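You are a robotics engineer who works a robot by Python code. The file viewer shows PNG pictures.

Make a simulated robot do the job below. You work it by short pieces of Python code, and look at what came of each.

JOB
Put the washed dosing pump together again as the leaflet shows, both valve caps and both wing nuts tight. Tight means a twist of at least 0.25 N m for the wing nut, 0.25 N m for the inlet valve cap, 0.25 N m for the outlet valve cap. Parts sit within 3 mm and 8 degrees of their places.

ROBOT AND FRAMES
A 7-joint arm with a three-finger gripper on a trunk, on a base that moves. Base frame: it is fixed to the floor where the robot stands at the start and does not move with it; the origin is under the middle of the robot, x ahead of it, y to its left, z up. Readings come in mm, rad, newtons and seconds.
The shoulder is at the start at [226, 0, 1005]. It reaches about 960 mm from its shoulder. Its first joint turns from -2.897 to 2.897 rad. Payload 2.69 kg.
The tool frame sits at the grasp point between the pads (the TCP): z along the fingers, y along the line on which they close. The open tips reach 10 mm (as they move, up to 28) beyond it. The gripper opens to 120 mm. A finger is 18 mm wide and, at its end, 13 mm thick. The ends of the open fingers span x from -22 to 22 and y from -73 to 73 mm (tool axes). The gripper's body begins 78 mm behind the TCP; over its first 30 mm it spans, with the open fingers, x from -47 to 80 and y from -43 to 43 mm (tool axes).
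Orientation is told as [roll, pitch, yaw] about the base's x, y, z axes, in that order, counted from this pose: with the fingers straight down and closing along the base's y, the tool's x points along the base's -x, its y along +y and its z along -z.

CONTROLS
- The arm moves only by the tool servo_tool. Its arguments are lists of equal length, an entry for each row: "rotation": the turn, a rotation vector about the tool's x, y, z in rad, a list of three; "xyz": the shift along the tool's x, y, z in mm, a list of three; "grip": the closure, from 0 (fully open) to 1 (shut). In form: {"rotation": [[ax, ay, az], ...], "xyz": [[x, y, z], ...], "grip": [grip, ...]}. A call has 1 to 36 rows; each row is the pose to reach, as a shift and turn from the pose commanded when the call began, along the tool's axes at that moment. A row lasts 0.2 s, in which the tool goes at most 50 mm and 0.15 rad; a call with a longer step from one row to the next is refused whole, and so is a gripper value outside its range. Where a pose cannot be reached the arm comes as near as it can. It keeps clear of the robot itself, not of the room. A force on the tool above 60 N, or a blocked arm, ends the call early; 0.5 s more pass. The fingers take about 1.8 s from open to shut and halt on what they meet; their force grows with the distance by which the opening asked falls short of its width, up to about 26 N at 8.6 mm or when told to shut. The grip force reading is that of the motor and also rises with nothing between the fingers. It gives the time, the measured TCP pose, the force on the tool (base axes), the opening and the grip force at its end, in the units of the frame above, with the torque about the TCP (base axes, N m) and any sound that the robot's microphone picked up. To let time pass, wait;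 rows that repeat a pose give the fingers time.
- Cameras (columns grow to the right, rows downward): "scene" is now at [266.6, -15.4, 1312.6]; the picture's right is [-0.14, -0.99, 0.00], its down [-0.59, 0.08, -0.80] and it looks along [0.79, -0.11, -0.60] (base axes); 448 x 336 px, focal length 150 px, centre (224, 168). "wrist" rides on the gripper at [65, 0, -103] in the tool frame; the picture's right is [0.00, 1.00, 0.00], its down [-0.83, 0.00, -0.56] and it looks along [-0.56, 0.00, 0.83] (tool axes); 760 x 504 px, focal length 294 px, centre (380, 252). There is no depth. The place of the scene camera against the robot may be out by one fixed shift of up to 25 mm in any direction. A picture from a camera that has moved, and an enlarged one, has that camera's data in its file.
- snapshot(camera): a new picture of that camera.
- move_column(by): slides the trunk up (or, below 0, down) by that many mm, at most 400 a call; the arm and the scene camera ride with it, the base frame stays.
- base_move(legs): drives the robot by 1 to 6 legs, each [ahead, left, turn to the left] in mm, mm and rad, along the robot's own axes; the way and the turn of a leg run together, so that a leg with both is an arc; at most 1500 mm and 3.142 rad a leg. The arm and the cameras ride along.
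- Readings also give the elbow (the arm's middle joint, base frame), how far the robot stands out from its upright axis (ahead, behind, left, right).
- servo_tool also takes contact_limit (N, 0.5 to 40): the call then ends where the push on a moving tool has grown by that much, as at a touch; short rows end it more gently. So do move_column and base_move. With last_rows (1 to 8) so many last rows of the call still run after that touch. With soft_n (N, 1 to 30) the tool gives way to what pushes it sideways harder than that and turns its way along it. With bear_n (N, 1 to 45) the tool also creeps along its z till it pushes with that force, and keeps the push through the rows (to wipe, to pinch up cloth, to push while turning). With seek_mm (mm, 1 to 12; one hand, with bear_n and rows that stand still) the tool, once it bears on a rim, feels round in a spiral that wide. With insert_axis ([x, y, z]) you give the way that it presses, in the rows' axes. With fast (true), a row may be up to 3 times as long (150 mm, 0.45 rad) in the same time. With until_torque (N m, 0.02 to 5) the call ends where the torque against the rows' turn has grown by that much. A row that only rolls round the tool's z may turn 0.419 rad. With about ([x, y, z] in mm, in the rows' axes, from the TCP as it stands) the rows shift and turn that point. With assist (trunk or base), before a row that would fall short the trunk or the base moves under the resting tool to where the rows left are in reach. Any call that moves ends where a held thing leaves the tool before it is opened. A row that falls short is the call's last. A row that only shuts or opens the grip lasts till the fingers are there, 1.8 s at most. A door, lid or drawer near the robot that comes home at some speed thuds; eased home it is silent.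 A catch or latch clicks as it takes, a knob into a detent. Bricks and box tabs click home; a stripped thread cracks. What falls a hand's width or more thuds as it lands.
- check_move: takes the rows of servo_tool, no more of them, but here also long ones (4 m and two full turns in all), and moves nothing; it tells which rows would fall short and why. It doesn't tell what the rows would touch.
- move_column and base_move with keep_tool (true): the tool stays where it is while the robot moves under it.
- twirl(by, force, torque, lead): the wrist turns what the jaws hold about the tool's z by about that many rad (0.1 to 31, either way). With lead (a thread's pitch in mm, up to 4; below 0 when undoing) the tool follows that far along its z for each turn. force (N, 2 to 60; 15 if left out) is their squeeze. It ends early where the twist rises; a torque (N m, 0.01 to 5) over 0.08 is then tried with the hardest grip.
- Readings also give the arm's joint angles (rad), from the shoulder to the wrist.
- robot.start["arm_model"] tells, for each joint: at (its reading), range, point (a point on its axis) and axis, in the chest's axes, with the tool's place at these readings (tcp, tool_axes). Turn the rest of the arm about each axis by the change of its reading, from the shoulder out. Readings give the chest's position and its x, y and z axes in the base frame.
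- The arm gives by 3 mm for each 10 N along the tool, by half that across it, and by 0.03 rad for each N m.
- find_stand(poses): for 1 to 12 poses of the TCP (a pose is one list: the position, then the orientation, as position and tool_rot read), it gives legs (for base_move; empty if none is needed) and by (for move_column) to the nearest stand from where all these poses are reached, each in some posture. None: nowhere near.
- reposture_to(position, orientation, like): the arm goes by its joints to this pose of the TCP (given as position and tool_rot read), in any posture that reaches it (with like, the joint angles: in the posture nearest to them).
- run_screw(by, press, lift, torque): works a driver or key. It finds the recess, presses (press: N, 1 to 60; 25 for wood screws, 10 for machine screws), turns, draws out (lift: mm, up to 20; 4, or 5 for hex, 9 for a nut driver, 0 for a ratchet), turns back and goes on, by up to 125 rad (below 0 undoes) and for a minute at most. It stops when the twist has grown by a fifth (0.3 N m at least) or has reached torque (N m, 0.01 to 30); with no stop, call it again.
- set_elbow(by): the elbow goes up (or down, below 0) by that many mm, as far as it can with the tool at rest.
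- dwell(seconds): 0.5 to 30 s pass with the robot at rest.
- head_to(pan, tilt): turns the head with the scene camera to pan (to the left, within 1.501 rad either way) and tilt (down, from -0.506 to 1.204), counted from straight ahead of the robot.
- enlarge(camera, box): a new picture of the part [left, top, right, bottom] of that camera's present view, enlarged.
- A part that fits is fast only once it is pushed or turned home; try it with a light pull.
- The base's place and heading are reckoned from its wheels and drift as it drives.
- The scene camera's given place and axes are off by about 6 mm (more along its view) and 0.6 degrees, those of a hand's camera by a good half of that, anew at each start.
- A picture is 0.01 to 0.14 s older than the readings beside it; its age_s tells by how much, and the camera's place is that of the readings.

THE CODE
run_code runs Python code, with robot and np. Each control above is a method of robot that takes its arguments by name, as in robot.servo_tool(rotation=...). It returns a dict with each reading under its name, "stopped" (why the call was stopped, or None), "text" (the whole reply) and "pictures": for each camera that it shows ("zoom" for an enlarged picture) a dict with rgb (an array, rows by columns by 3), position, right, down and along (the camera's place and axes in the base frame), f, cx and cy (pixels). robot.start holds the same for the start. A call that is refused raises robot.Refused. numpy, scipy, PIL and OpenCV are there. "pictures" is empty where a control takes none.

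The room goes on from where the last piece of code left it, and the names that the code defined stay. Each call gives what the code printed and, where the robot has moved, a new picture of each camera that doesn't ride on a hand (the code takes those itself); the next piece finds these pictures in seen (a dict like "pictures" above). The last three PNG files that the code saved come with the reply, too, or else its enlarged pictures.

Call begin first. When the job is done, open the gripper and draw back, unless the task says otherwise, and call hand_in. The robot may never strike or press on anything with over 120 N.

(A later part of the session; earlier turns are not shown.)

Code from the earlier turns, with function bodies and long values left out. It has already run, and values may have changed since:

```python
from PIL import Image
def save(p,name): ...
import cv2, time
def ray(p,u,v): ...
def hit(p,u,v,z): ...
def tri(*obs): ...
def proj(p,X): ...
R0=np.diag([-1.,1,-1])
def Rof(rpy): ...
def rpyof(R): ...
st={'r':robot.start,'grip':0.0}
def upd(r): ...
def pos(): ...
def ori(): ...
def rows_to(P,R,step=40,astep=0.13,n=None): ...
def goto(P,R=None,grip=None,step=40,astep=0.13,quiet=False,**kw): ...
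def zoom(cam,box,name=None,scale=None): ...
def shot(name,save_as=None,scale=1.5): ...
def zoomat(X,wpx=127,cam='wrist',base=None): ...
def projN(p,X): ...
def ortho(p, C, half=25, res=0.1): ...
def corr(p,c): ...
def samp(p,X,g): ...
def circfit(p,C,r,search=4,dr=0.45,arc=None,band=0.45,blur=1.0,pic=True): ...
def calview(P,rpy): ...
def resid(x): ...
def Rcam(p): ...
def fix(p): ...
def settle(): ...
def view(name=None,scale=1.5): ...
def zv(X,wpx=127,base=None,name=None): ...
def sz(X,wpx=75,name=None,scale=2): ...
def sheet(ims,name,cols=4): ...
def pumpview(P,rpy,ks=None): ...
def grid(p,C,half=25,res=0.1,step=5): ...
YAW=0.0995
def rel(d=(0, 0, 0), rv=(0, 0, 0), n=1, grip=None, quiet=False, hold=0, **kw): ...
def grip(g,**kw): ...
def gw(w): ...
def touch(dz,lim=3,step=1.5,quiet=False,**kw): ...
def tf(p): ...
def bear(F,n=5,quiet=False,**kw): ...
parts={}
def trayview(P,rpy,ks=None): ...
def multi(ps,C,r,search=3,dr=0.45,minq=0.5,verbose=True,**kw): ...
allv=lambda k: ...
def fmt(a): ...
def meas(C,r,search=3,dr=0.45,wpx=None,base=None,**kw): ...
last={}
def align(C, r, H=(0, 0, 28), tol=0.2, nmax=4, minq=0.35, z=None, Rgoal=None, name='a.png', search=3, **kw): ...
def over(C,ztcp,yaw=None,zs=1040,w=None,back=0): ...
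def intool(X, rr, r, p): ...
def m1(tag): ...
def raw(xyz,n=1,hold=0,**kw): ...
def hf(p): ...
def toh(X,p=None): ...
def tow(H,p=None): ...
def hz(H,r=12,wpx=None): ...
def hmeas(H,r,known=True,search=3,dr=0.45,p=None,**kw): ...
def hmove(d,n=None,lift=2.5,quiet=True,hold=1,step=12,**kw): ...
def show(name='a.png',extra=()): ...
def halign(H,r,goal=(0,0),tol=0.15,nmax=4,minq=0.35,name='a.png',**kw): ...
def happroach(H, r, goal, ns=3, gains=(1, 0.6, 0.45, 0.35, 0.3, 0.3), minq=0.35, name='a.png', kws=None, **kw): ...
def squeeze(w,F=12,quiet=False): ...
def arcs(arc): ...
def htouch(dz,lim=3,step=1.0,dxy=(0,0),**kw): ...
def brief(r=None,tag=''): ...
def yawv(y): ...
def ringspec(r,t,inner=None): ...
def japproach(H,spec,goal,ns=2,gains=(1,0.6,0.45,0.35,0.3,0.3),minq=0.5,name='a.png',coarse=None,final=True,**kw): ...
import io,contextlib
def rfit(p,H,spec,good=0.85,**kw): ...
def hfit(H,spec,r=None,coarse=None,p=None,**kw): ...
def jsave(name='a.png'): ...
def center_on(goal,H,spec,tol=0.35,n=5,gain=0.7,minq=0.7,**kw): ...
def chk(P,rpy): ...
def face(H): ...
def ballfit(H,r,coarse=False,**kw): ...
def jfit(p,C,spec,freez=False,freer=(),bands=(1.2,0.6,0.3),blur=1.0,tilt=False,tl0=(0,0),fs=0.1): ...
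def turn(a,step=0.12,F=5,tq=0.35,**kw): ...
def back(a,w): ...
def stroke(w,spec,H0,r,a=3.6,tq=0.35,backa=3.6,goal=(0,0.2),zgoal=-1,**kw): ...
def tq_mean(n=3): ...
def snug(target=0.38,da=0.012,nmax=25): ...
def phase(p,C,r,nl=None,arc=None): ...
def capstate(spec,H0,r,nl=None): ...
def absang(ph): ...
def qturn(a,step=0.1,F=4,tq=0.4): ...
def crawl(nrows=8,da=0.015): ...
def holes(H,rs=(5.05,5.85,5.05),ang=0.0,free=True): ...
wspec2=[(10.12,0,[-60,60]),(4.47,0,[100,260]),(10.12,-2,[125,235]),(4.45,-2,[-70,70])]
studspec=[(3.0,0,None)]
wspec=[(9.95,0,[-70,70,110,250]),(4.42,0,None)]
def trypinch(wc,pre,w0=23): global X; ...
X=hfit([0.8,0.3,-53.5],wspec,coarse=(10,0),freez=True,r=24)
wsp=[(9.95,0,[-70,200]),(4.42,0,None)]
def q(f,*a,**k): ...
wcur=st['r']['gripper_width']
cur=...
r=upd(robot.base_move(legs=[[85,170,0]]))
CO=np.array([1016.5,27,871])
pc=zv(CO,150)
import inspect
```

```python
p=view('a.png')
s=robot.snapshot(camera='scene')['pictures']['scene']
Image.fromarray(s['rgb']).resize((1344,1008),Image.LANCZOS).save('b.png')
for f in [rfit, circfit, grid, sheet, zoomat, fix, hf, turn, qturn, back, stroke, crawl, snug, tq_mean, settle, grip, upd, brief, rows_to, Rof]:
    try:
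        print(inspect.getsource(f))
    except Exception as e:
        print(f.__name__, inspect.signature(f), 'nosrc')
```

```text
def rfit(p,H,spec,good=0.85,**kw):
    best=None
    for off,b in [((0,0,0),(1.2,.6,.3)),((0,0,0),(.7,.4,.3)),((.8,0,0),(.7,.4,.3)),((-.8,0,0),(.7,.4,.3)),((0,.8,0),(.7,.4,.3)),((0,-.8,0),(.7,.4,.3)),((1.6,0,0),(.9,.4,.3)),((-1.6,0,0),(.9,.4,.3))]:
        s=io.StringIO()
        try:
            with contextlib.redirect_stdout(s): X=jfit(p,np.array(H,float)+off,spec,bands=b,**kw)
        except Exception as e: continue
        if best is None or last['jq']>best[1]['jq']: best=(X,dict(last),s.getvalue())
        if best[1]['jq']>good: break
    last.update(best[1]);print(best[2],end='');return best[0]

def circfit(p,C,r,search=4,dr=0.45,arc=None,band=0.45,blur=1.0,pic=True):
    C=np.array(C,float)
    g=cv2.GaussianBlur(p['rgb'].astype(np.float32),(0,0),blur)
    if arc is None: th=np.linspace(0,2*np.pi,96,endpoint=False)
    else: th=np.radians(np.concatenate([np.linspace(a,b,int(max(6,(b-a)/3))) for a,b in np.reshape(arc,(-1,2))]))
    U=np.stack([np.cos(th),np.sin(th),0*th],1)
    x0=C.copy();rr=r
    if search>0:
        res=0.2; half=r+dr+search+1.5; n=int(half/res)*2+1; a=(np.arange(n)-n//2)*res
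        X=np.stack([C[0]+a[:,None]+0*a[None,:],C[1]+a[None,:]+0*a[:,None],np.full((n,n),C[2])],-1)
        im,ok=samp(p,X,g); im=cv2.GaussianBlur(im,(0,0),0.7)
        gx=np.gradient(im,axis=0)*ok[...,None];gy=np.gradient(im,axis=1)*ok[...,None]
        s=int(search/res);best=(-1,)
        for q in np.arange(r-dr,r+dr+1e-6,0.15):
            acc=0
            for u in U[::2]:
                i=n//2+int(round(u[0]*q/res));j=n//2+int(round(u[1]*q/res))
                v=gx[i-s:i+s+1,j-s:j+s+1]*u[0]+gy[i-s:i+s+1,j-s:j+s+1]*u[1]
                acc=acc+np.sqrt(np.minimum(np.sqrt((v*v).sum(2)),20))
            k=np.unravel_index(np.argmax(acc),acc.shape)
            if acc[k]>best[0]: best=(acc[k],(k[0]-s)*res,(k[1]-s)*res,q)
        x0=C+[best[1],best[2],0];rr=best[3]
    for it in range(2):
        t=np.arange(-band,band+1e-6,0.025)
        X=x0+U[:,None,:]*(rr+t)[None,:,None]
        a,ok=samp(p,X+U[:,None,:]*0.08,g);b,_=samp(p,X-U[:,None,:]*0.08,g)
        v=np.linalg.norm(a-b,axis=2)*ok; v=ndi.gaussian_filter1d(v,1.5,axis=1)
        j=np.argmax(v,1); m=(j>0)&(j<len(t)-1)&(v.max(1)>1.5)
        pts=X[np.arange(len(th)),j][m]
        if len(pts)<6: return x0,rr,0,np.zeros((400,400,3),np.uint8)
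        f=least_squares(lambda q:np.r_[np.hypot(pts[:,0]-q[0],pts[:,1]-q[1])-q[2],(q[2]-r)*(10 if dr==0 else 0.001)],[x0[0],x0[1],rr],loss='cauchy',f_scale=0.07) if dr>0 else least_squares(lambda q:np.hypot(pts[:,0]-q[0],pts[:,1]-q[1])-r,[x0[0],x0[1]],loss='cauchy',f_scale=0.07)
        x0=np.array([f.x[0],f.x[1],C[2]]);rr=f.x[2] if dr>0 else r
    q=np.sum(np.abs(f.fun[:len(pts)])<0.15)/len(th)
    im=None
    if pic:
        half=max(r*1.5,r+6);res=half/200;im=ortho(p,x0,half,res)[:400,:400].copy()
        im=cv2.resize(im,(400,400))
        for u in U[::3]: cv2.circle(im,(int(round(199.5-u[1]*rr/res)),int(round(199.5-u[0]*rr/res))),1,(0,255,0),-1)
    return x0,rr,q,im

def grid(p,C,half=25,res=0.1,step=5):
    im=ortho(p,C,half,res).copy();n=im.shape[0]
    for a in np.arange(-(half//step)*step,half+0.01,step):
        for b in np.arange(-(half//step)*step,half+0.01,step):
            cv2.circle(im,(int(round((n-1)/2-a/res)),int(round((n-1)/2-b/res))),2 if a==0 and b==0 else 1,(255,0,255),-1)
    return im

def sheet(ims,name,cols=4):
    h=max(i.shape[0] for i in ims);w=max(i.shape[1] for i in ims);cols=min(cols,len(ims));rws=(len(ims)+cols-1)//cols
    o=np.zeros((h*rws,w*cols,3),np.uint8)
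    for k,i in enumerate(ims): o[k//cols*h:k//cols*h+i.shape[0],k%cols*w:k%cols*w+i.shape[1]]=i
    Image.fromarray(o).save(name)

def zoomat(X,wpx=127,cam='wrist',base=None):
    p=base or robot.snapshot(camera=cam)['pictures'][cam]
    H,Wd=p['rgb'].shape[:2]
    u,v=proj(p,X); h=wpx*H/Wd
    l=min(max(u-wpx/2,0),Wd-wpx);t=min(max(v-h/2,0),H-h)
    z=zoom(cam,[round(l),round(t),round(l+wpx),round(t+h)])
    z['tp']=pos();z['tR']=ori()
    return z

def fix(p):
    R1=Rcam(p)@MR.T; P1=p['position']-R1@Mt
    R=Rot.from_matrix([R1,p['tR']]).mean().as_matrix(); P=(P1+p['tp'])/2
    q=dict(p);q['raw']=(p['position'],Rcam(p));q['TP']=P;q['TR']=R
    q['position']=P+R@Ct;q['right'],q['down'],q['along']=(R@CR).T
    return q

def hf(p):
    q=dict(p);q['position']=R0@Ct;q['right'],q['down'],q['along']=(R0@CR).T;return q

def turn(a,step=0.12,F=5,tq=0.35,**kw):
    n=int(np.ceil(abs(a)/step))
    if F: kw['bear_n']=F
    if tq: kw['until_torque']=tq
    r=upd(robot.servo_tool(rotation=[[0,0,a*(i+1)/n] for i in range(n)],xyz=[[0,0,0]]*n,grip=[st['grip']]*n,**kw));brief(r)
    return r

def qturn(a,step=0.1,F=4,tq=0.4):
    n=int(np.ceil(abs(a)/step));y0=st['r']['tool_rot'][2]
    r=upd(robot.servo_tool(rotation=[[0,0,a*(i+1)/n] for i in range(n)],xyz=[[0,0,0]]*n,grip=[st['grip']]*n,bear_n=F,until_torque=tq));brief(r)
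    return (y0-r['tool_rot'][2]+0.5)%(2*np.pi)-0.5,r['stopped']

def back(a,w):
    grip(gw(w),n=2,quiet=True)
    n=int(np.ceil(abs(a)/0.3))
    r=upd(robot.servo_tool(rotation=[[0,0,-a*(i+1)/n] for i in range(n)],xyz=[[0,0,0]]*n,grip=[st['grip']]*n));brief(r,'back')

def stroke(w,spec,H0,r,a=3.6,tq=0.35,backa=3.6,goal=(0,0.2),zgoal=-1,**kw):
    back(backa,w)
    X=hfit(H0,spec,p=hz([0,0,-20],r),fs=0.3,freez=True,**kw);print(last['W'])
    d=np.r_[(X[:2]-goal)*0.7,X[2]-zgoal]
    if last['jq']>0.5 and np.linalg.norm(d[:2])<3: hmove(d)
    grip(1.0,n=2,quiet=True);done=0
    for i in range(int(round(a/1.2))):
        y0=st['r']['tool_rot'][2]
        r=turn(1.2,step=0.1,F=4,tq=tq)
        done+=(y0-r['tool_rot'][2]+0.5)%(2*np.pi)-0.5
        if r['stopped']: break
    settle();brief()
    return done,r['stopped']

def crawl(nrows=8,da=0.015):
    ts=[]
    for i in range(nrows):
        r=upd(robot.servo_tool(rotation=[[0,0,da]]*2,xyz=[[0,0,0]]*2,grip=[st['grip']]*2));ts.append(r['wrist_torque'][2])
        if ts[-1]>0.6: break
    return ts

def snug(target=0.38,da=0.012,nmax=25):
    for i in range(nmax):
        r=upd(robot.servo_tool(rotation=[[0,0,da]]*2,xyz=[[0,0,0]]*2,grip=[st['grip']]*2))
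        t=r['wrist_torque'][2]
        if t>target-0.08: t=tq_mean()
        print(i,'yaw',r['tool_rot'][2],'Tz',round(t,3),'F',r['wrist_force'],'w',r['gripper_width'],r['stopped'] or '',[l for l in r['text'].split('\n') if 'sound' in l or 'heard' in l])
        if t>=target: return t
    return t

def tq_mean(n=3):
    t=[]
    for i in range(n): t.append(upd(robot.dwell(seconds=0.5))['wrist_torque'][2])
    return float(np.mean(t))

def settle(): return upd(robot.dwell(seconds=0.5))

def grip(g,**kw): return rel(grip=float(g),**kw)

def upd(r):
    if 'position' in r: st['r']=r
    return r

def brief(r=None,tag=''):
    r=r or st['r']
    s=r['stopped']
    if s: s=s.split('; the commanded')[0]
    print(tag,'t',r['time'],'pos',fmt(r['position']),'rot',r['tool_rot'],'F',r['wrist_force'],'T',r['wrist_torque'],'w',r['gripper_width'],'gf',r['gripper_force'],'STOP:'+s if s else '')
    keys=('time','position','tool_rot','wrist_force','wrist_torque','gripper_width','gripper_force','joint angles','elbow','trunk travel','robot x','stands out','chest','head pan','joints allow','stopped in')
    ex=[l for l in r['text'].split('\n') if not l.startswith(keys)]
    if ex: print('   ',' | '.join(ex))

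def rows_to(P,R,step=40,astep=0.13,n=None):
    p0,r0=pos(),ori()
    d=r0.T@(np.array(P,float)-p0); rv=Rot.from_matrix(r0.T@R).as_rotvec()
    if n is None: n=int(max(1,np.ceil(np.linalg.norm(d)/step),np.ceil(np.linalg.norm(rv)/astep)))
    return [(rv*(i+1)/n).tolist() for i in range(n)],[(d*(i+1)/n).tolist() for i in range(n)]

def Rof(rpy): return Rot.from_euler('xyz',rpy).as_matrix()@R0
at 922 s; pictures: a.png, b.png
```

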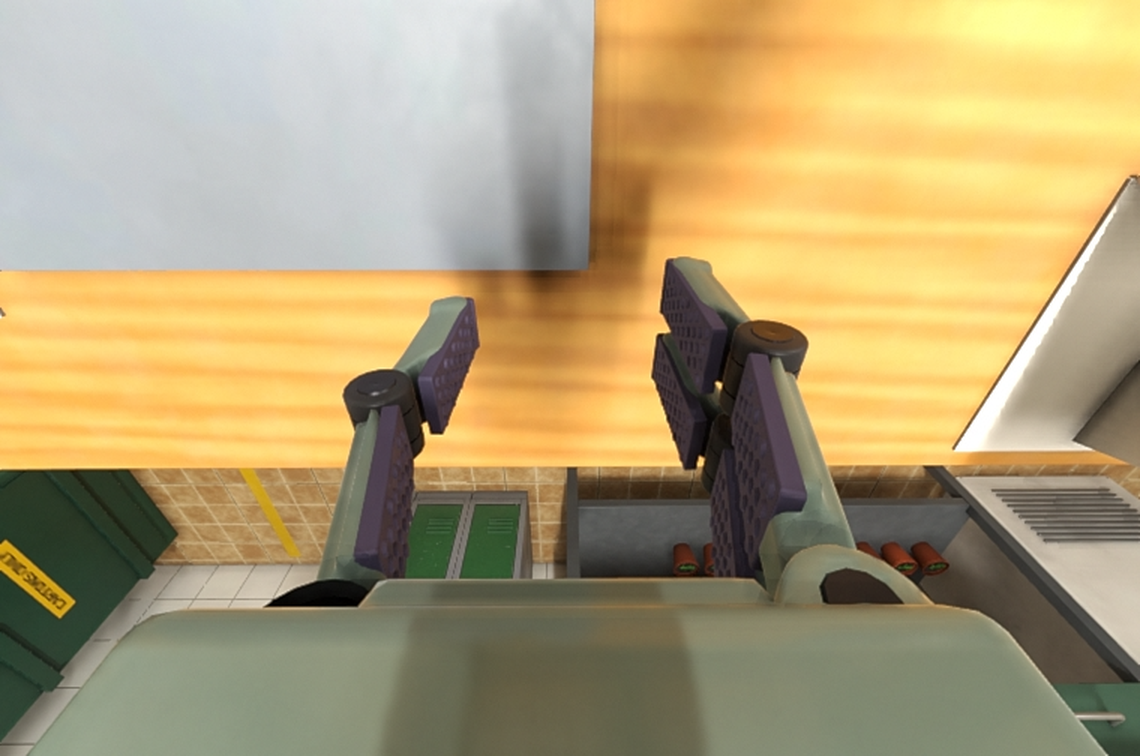

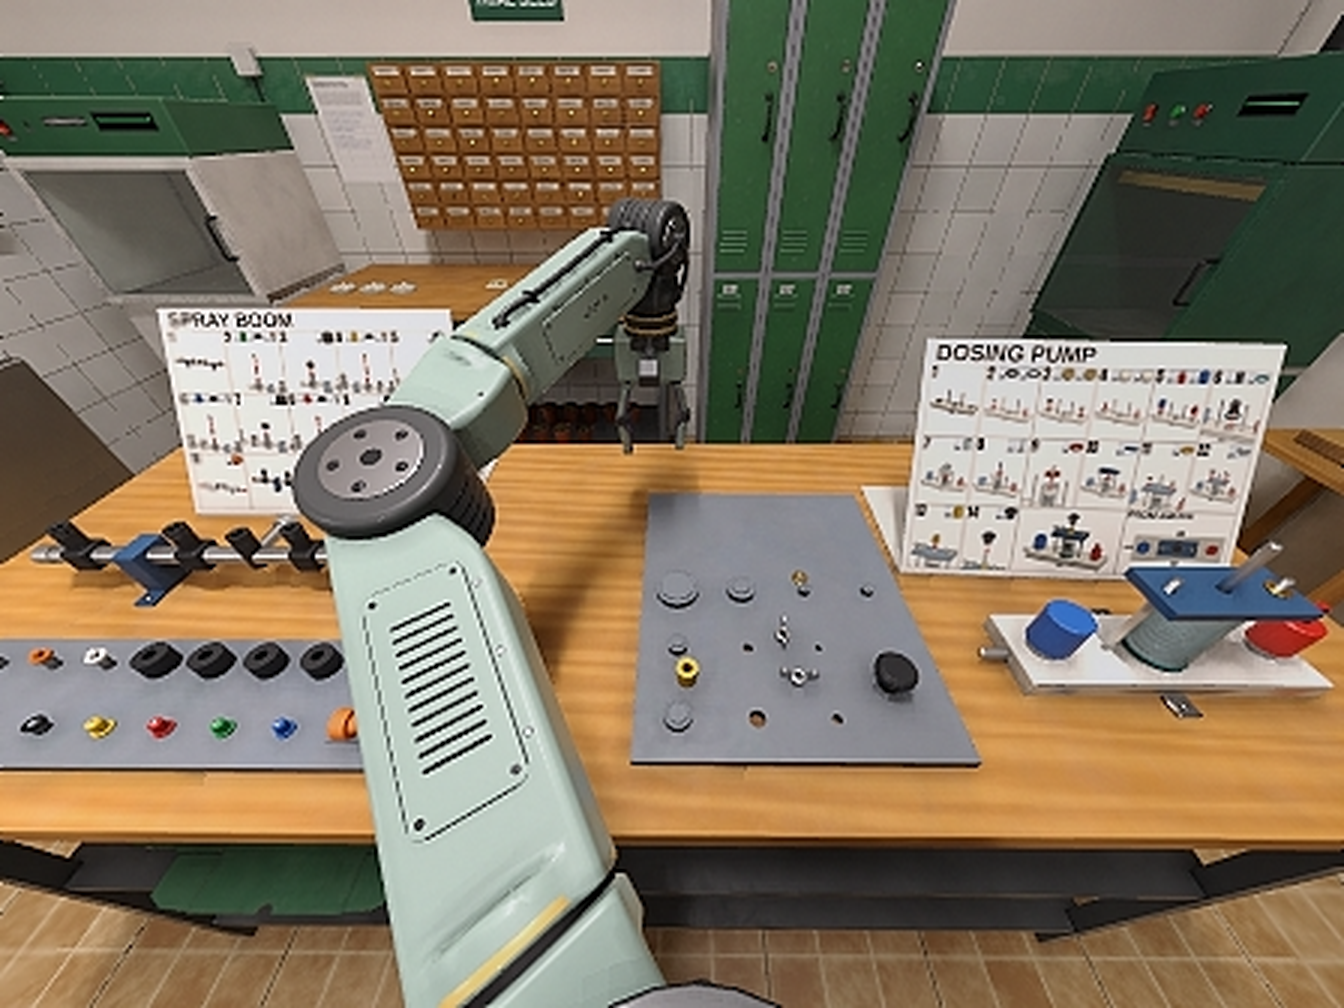

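```python
over([860,-192],945,yaw=YAW-0.25,zs=1000,w=40)
brief()
p=view('a.png')
H=toh([860.5,-192,873])
print(H)
X=hfit(H,wspec,coarse=(9.95,0),freez=True);print(X,last['W'],last['jq'])
Image.fromarray(last['jim']).save('b.png')
Image.fromarray(grid(p,[860,-192,871],50,0.125,10)).save('c.png')
```

```text
t 924.4 pos [859.6, -191.8, 944.2] rot [-0.008, 0.006, -0.144] F [0.1, -0.1, 0.3] T [0.0, 0.0, 0.01] w 40.0 gf 0.0 
[  1.35   0.5  -71.19]
  fit [2.81, 0.68, -72.09] tilt deg [0.0, 0.0] r [9.95, 4.42] q 0.85 [-0.03, 0.13]
[  2.81   0.68 -72.09] [ 862.24 -192.3   872.57] 0.8457446808510638
at 924 s; pictures: scene, a.png, b.png, c.png
```

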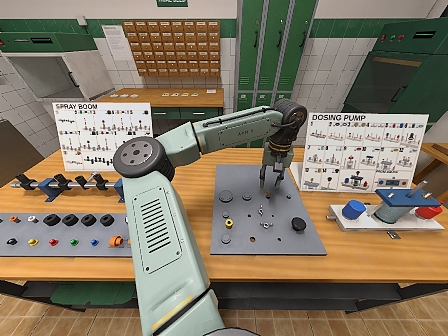

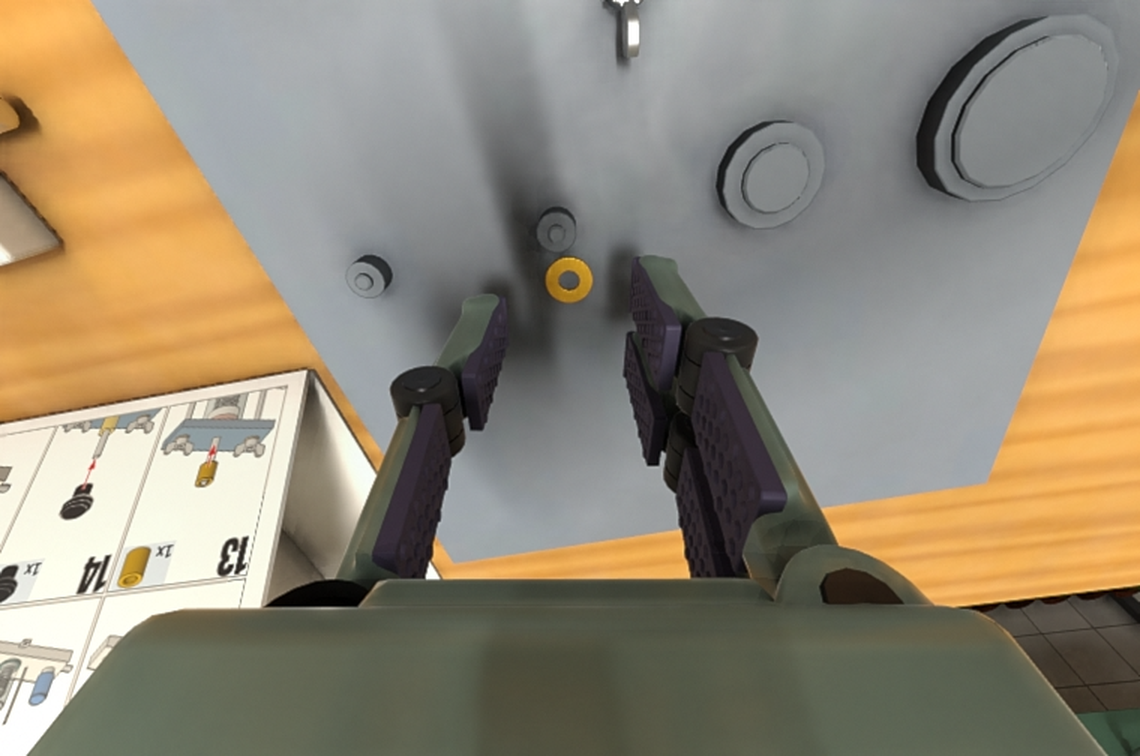

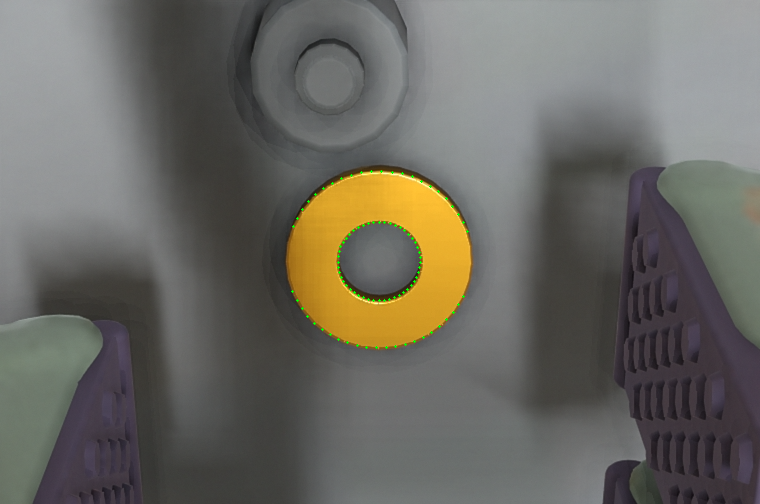

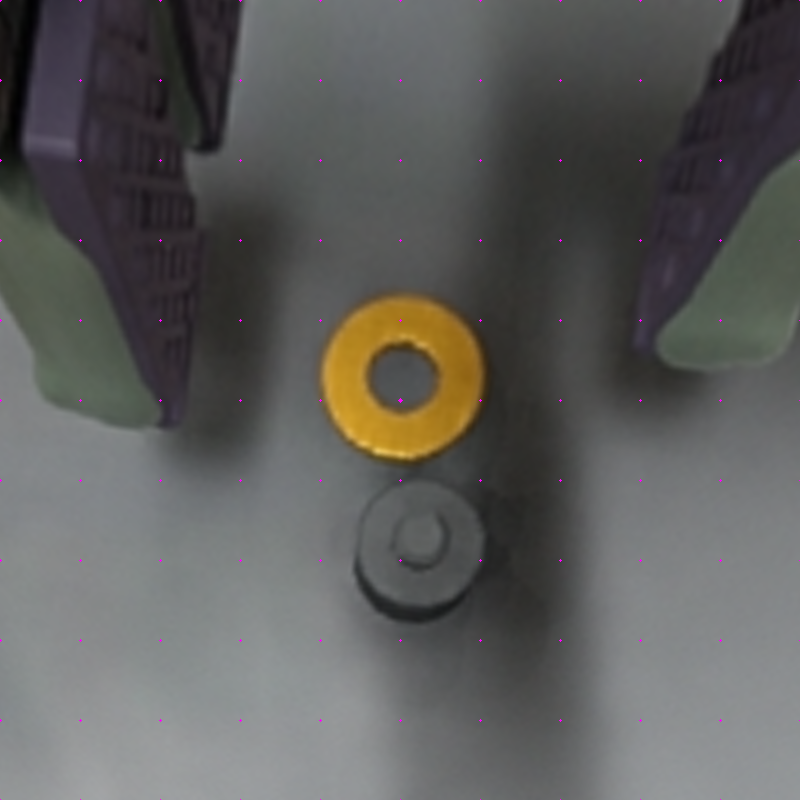

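```python
grip(gw(26),n=2,quiet=True)
X=japproach(X,wspec,[0,0,-36],ns=2,freez=True,name=None)
htouch(12,2.0)
X=hfit([0,0,-27],wspec,freez=True);print(X,last['W'])
a=last['jim'].copy()
grip(gw(20.5),n=2)
bear(1.5,n=4)
X=hfit([0,0,-27],wspec,freez=True);print(X,last['W'])
sheet([a,last['jim']],'a.png',2)
```

```text
fit [2.79, 0.95, -72.26] tilt deg [0.0, 0.0] r [9.95, 4.42] q 0.79 [-0.05, 0.12]
  fit [-0.86, -0.17, -53.9] tilt deg [0.0, 0.0] r [9.95, 4.42] q 0.85 [-0.03, 0.1]
  fit [-0.7, 0.1, -34.67] tilt deg [0.0, 0.0] r [9.95, 4.42] q 0.9 [-0.0, -0.0]
  world [861.58, -191.87, 873.75] tcp [862.8, -191.9, 907.7]
 t 929.5 pos [861.4, -192.0, 901.9] rot [-0.011, 0.007, -0.146] F [-0.4, 0.4, 0.9] T [0.02, 0.04, -0.01] w 26.0 gf 0.1 STOP:stopped in row 10: the force on the tool changed by as much as was asked
  fit [0.57, -0.61, -27.01] tilt deg [0.0, 0.0] r [9.95, 4.42] q 0.93 [0.02, -0.03]
[  0.57  -0.61 -27.01] [ 861.85 -192.72  874.15]
 t 930.3 pos [861.4, -192.0, 902.1] rot [-0.011, 0.007, -0.146] F [0.5, -0.2, 1.4] T [0.0, 0.01, -0.04] w 19.9 gf 0.0 
    mean force: [-0.03, -0.06, 0.23]
 t 931.3 pos [861.3, -192.0, 901.6] rot [-0.011, 0.007, -0.146] F [-0.4, 0.0, 0.3] T [0.03, -0.01, -0.01] w 19.9 gf 0.1 
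    mean force: [-0.09, -0.08, 1.16]
  fit [0.65, -0.09, -26.67] tilt deg [0.0, 0.0] r [9.95, 4.42] q 0.91 [0.02, -0.05]
[  0.65  -0.09 -26.67] [ 861.91 -192.19  874.15]
at 931 s; pictures: scene, a.png
```

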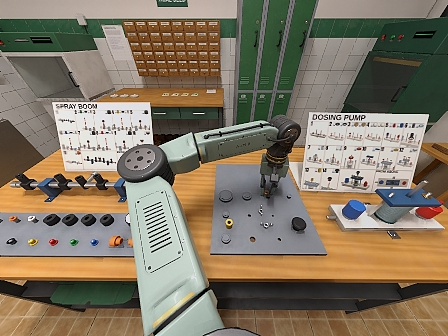

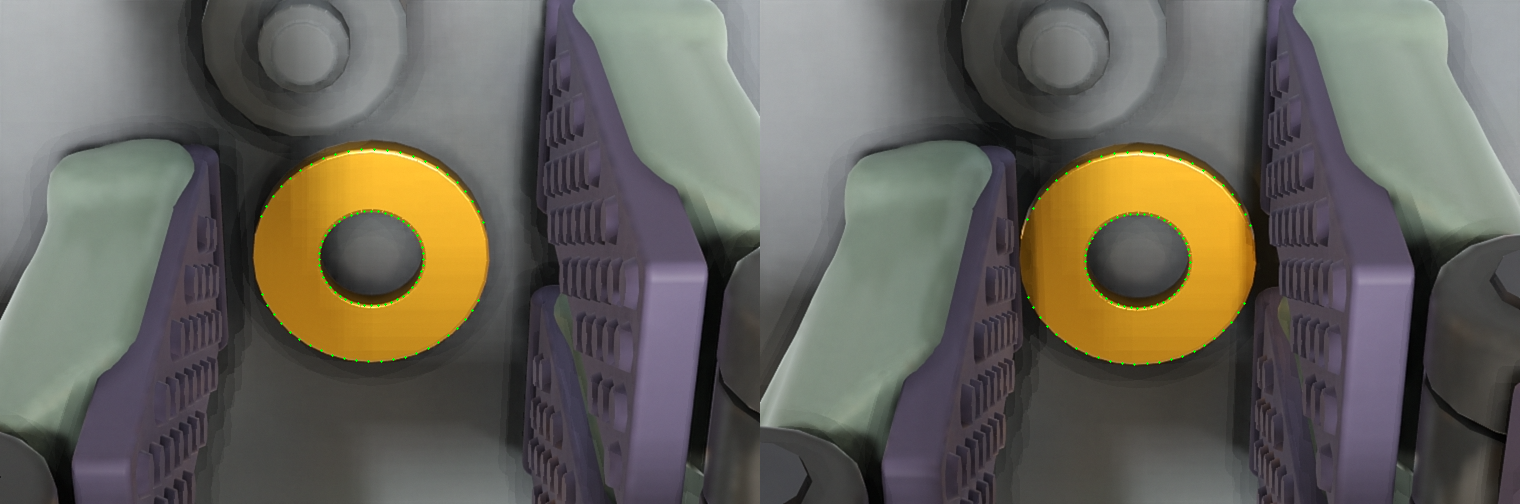

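```python
def push(dy,dx=0,step=6,F=1.5,rv=0):
    n=int(np.ceil(max(np.hypot(dx,dy)/step,abs(rv)/0.08)))
    rows=[(R0@np.array([dx,dy,0.])*(i+1)/n).tolist() for i in range(n)]
    r=upd(robot.servo_tool(rotation=[[0,0,-rv*(i+1)/n] for i in range(n)],xyz=rows,grip=[st['grip']]*n,bear_n=F));brief(r)
    X=hfit([0,0,-26.7],wspec,freez=True,coarse=(9.95,0));print(last['W'])
    return X
X=push(18,step=3);a=last['jim'].copy()
X=push(18,step=3)
sheet([a,last['jim']],'a.png',2)
```

```text
t 932.9 pos [864.7, -174.5, 901.8] rot [-0.01, 0.006, -0.146] F [-1.0, -1.4, 2.6] T [-0.09, 0.01, 0.0] w 20.3 gf 0.3 
  fit [0.5, -0.98, -27.7] tilt deg [0.0, 0.0] r [9.95, 4.42] q 0.93 [0.03, -0.04]
[ 864.23 -175.87  873.75]
 t 934.5 pos [867.1, -156.7, 902.4] rot [-0.009, 0.006, -0.146] F [0.4, -1.6, 4.3] T [-0.08, 0.04, 0.01] w 20.3 gf 0.1 
  fit [0.83, -4.14, -28.75] tilt deg [0.0, 0.0] r [9.95, 4.42] q 0.94 [0.04, -0.05]
[ 867.36 -161.01  873.39]
at 935 s; pictures: scene, a.png
```

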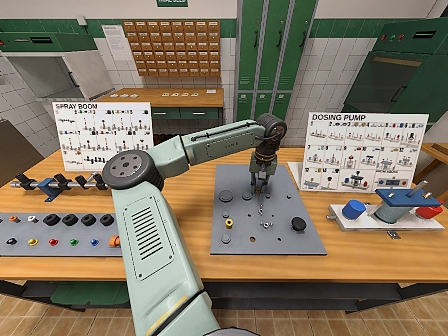

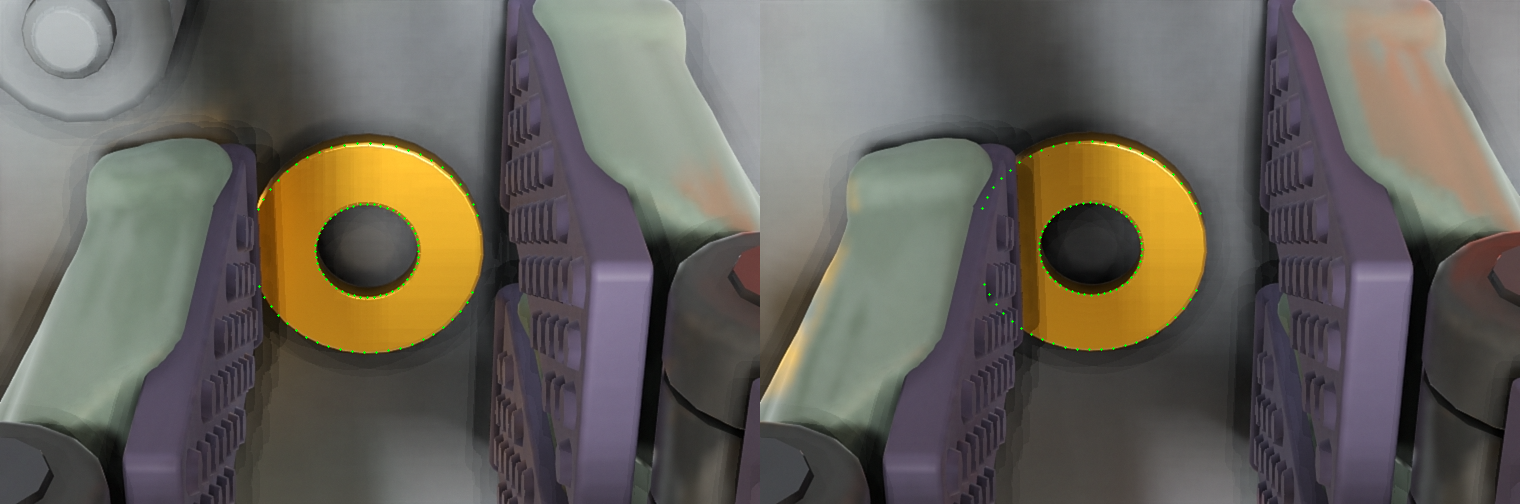

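```python
W=last['W'].copy()
hmove([0,0,10]);grip(gw(26),n=2,quiet=True)
CORN=np.array([1017.2,29.5,871.])
d=CORN-W;ang=np.arctan2(d[1],d[0]);print(np.degrees(ang),np.linalg.norm(d[:2]))
YP=ang-np.pi/2
goto([W[0],W[1],912],[0,0,YP])
X=japproach(toh(W),wspec,[0,0,-33],ns=1,freez=True,name=None,coarse=(9.95,0))
htouch(10,2.0)
grip(gw(22),n=2)
hmove([0,0,-0.8],lift=0,hold=3,quiet=False)
X=hfit([0,0,-26.5],wspec,freez=True);print(X,last['W'])
Image.fromarray(last['jim']).save('a.png')
view('b.png')
```

```text
51.81412667105775 242.37673570076035
 t 937.4 pos [868.5, -162.1, 911.9] rot [0.006, -0.004, -0.675] F [0.4, -1.0, -0.4] T [0.03, 0.02, 0.03] w 25.9 gf 0.2 
  fit [-1.56, -0.8, -39.1] tilt deg [0.0, 0.0] r [9.95, 4.42] q 0.87 [-0.0, 0.03]
  fit [0.11, 0.25, -32.87] tilt deg [0.0, 0.0] r [9.95, 4.42] q 0.89 [-0.0, 0.0]
  world [866.64, -161.31, 873.46] tcp [865.6, -162.3, 906.3]
 t 940.2 pos [865.7, -160.5, 900.7] rot [0.002, -0.003, -0.671] F [-0.3, 0.3, 0.4] T [0.04, -0.01, -0.01] w 25.9 gf 0.1 STOP:stopped in row 9: the force on the tool changed by as much as was asked
 t 941.0 pos [865.7, -160.4, 900.7] rot [0.002, -0.003, -0.671] F [-0.6, 0.0, 0.7] T [-0.01, 0.03, 0.01] w 22.2 gf 0.1 
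    mean force: [-0.21, -0.03, 0.14]
 t 941.9 pos [865.7, -160.4, 900.5] rot [0.002, -0.004, -0.671] F [1.3, -0.3, 2.0] T [0.04, 0.04, 0.01] w 22.2 gf 0.0 
    mean force: [0.2, -0.08, 2.08]
  fit [-0.17, 0.0, -26.99] tilt deg [0.0, 0.0] r [9.95, 4.42] q 0.89 [0.0, -0.0]
[ -0.17   0.   -26.99] [ 866.19 -161.36  873.95]
at 942 s; pictures: scene, a.png, b.png
```

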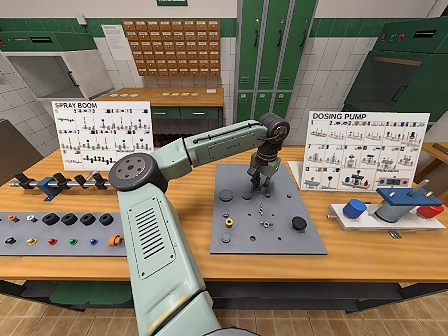

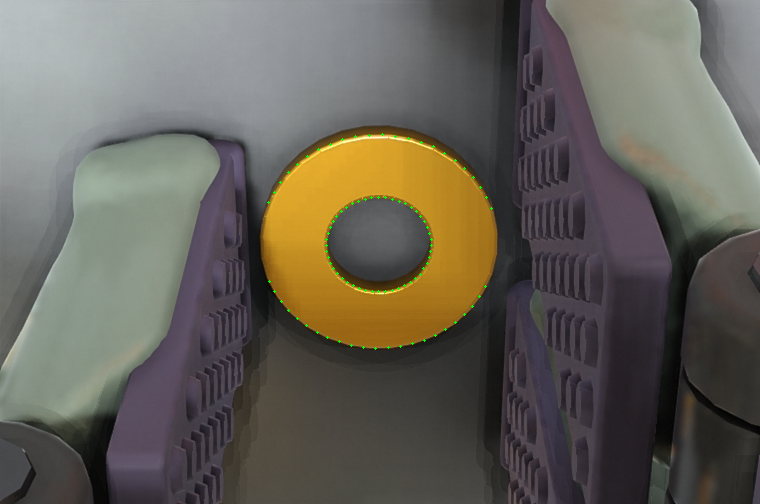

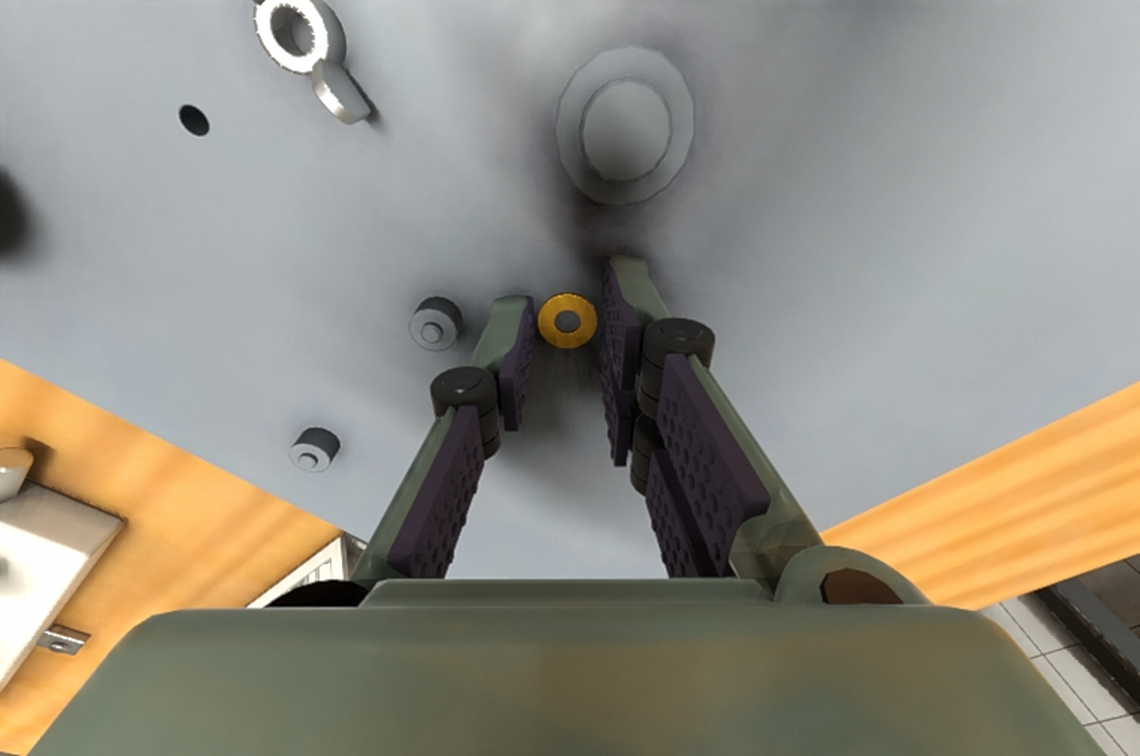

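```python
def push2(L,dirn,dz=0,step=4):
    n=int(np.ceil(L/step))
    r=rel([L*np.cos(dirn),L*np.sin(dirn),dz],n=n,hold=2,quiet=True)
    print('pos',fmt(r['position']),'F',r['wrist_force'],r['stopped'] or '')
    X=hfit([0,-1,-26.7],wspec,freez=True,coarse=(9.95,0));print('   ',last['W'])
    return X,r
ims=[]
dz=-0.4
for i in range(4):
    X,r=push2(25,ang,dz);ims.append(last['jim'].copy())
    Fz=r['wrist_force'][2]; dz=float(np.clip((Fz-3)*0.25,-0.7,0.7))
    if abs(X[0])>4 or X[1]<-3.5: break
sheet(ims,'a.png',2)
```

```text
pos [882.3, -141.2, 899.8] F [-0.5, -0.4, 2.5] 
  fit [0.66, -1.9, -27.04] tilt deg [0.0, 0.0] r [9.95, 4.42] q 0.89 [0.01, -0.02]
    [ 881.54 -143.19  873.1 ]
pos [898.2, -122.4, 900.3] F [-1.1, -2.2, 5.8] 
  fit [1.23, -3.78, -28.73] tilt deg [0.0, 0.0] r [9.95, 4.42] q 0.86 [0.01, -0.02]
    [ 896.97 -125.67  872.48]
at 946 s; pictures: scene, a.png
```

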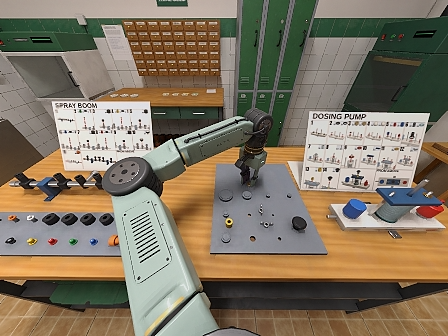

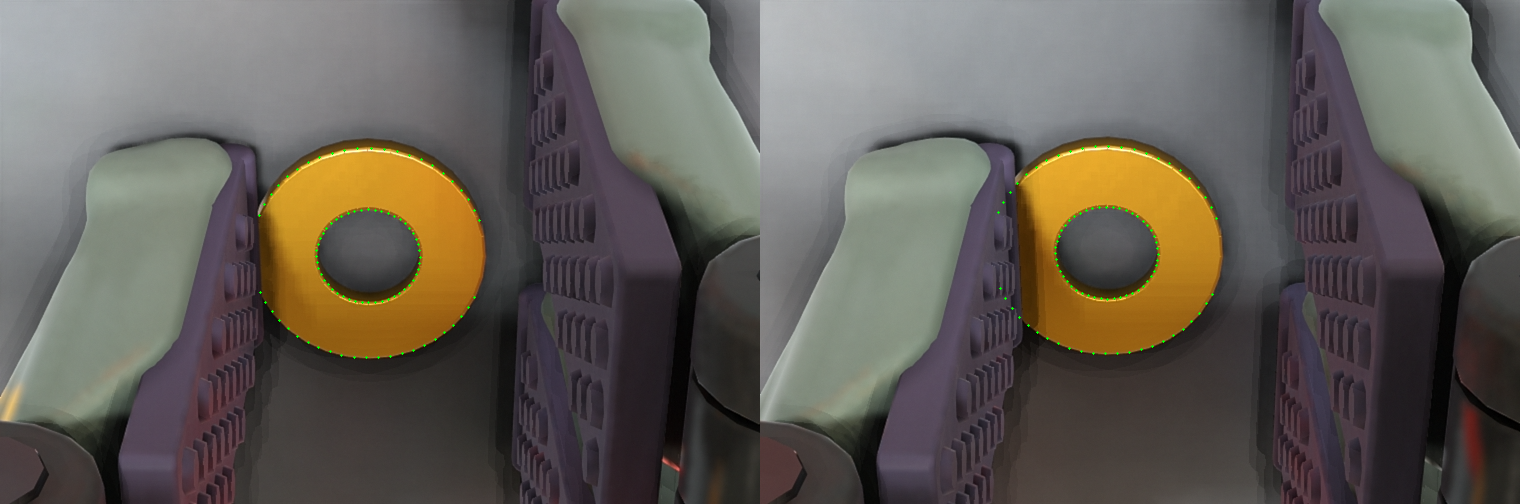

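```python
hmove([X[0],X[1]*0,8],lift=0)
hmove([0,X[1],0],lift=0)
X=hfit([0,0,-35],wspec,freez=True,coarse=(9.95,0));print(X,last['W'])
X=center_on([0,0],X,wspec,tol=0.6,n=2,freez=True)
grip(gw(9),n=2)
htouch(10,2.0)
hmove([0,0,-1.2],lift=0,hold=3,quiet=False)
p=hz([0,0,-29],12);Image.fromarray(p['rgb']).save('a.png')
```

```text
fit [-0.09, -0.11, -34.17] tilt deg [0.0, 0.0] r [9.95, 4.42] q 0.9 [0.0, 0.0]
[ -0.09  -0.11 -34.17] [ 896.34 -125.29  873.12]
  fit [-0.1, -0.11, -34.16] tilt deg [0.0, 0.0] r [9.95, 4.42] q 0.87 [0.0, 0.0]
 t 947.9 pos [896.7, -125.3, 907.6] rot [0.004, -0.004, -0.674] F [-0.3, 0.9, -0.7] T [0.0, 0.02, 0.03] w 8.4 gf 0.0 
    mean force: [-0.15, 0.03, -0.05]
 t 950.2 pos [895.9, -124.8, 900.5] rot [0.004, -0.003, -0.674] F [-0.1, 0.1, -0.7] T [0.03, -0.01, 0.0] w 8.4 gf 0.1 STOP:stopped in row 9: the force on the tool changed by as much as was asked
 t 951.0 pos [895.9, -124.8, 900.4] rot [0.004, -0.004, -0.674] F [1.1, -0.5, 1.7] T [-0.02, -0.02, -0.01] w 8.4 gf 0.0 
    mean force: [-0.14, -0.16, 2.86]
at 951 s; pictures: scene, a.png
```

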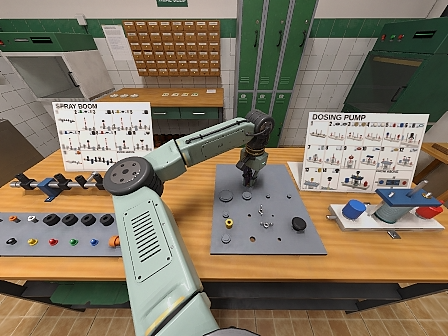

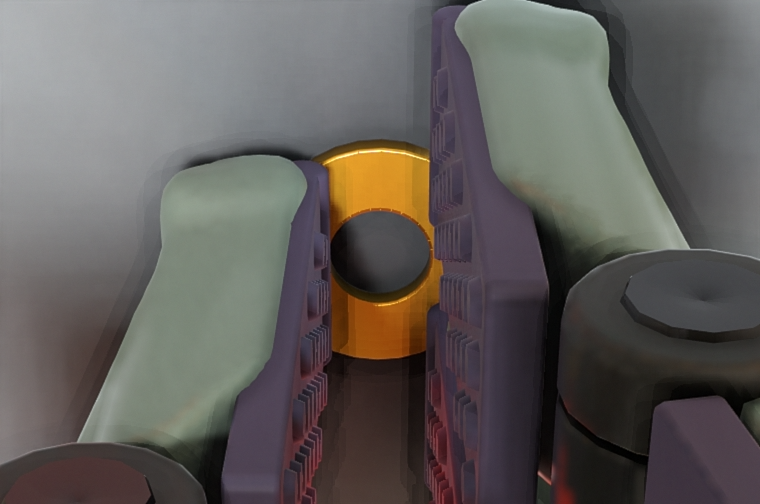

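```python
wspec3=[(9.95,0,[-20,20,160,200]),(4.42,0,[-60,60,120,240])]
def drag(L,dirn,dz=0,step=5):
    n=int(np.ceil(L/step))
    r=rel([L*np.cos(dirn),L*np.sin(dirn),dz],n=n,hold=2,quiet=True)
    print('pos',fmt(r['position']),'F',r['wrist_force'],r['stopped'] or '')
    X=hfit([0,-0.5,-27.5],wspec3,freez=True);print('   ',last['W'])
    return X,r
ims=[];dz=-0.3
for i in range(4):
    X,r=drag(20,ang,dz);ims.append(last['jim'].copy())
    Fz=r['wrist_force'][2]; dz=float(np.clip((Fz-4)*0.25,-0.7,0.7))
    if abs(X[0])>2 or X[1]<-2 or last['jq']<0.6: break
sheet(ims,'a.png',2)
```

```text
pos [909.2, -110.3, 900.4] F [-2.5, -1.1, 5.2] 
  fit [-1.05, -0.55, -25.91] tilt deg [0.0, 0.0] r [9.95, 4.42] q 0.42 [-0.0, -0.01]
    [ 908.   -110.69  874.72]
at 952 s; pictures: scene, a.png
```

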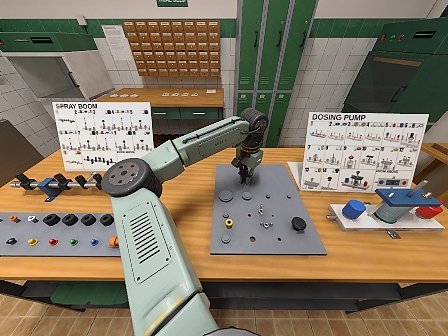

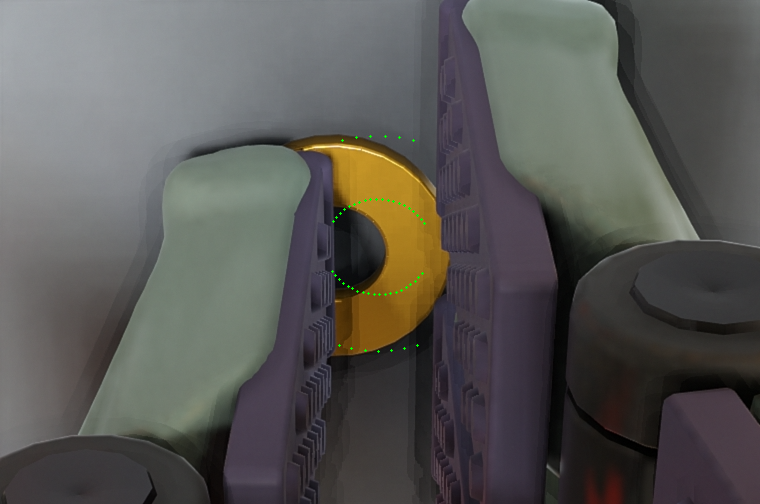

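```python
def reseat(H,w=24,pre=1.6):
    hmove([0,0,8],lift=0)
    grip(gw(w),n=2,quiet=True)
    hmove([H[0],H[1],0],lift=0)
    X=q(hfit,[0,0,-35],wspec,freez=True,coarse=(9.95,0))
    X=q(center_on,[0,-0.5],X,wspec,tol=0.7,n=2,freez=True)
    r=q(htouch,12,2.0)
    r=hmove([0,0,-pre],lift=0,hold=3)
    X=q(hfit,[0,-0.5,-26.5],wspec,freez=True);print('seat',fmt(X),fmt(last['W']),round(last['jq'],2),r['wrist_force'])
    return X
X=reseat([0,-4])
ims=[];dz=-0.2
for i in range(8):
    W=last['W'];d=CORN-W;dist=np.linalg.norm(d[:2])
    if dist<60: break
    X,r=push2(min(25,dist-55),np.arctan2(d[1],d[0]),dz,step=2);ims.append(cv2.resize(last['jim'],None,fx=.6,fy=.6))
    Fz=r['wrist_force'][2]; dz=float(np.clip((Fz-4)*0.25,-0.7,0.7))
    if last['jq']<0.6: break
    if abs(X[0])>3 or X[1]<-4.2: X=reseat(X);dz=-0.2
sheet(ims,'a.png',3)
```

```text
seat [0.46, -0.35, -27.16] [906.27, -113.1, 873.41] 0.9 [0.0, 0.0, 3.9]
pos [919.9, -93.1, 901.3] F [-0.4, -3.1, 5.9] 
  fit [0.8, -3.94, -28.61] tilt deg [0.0, 0.0] r [9.95, 4.42] q 0.87 [0.0, -0.02]
    [918.88 -97.36 872.73]
pos [935.6, -72.9, 901.8] F [-1.8, -2.5, 6.6] 
  fit [0.77, -4.6, -28.82] tilt deg [0.0, 0.0] r [9.95, 4.42] q 0.88 [0.01, -0.02]
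    [933.64 -76.95 873.1 ]
seat [-0.55, 0.31, -27.21] [934.02, -76.17, 873.1] 0.9 [-0.3, -0.9, 3.6]
pos [949.5, -57.5, 900.7] F [-1.0, -1.1, 5.0] 
  fit [-0.98, -3.27, -27.14] tilt deg [0.0, 0.0] r [9.95, 4.42] q 0.89 [0.0, -0.02]
    [946.82 -59.62 873.61]
pos [963.7, -37.5, 899.7] F [-0.8, -1.2, 5.4] 
  fit [-0.73, -3.35, -27.27] tilt deg [0.0, 0.0] r [9.95, 4.42] q 0.95 [0.02, -0.02]
    [961.31 -39.4  872.69]
pos [981.5, -18.2, 900.9] F [-0.7, -0.6, 5.3] 
  fit [-0.64, -3.47, -28.11] tilt deg [0.0, 0.0] r [9.95, 4.42] q 0.89 [0.0, -0.0]
    [978.38 -20.88 873.41]
pos [986.0, -11.8, 900.8] F [-0.7, -2.0, 4.5] 
  fit [-0.65, -3.46, -28.07] tilt deg [0.0, 0.0] r [9.95, 4.42] q 0.85 [0.0, -0.0]
    [983.26 -13.62 872.86]
at 980 s; pictures: scene, a.png
```

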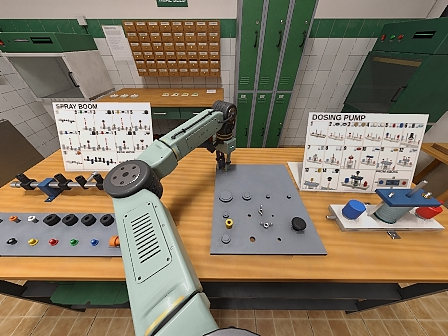

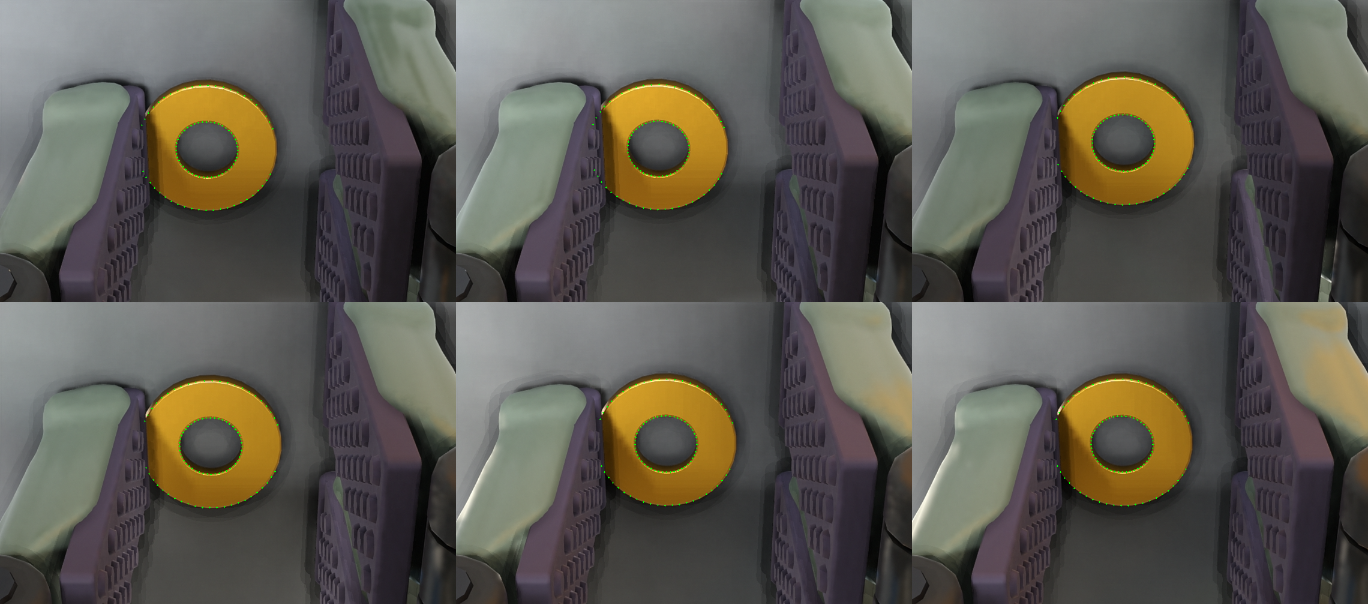

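```python
X,r=push2(28,np.arctan2(*(CORN-last['W'])[[1,0]]),0,step=2)
W=last['W'].copy()
hmove([0,0,8],lift=0);grip(gw(70),n=2,quiet=True);hmove([0,8,10],lift=0)
p=zv((W+CORN)/2,200,name='a.png')
Image.fromarray(grid(p,CORN,40,0.1,10)).save('b.png')
```

```text
pos [1002.8, 11.1, 902.0] F [-0.3, -1.8, 3.8] 
  fit [-0.55, -3.62, -28.43] tilt deg [0.0, 0.0] r [9.95, 4.42] q 0.9 [0.0, -0.02]
    [1000.65    8.34  873.35]
at 986 s; pictures: scene, a.png, b.png
```

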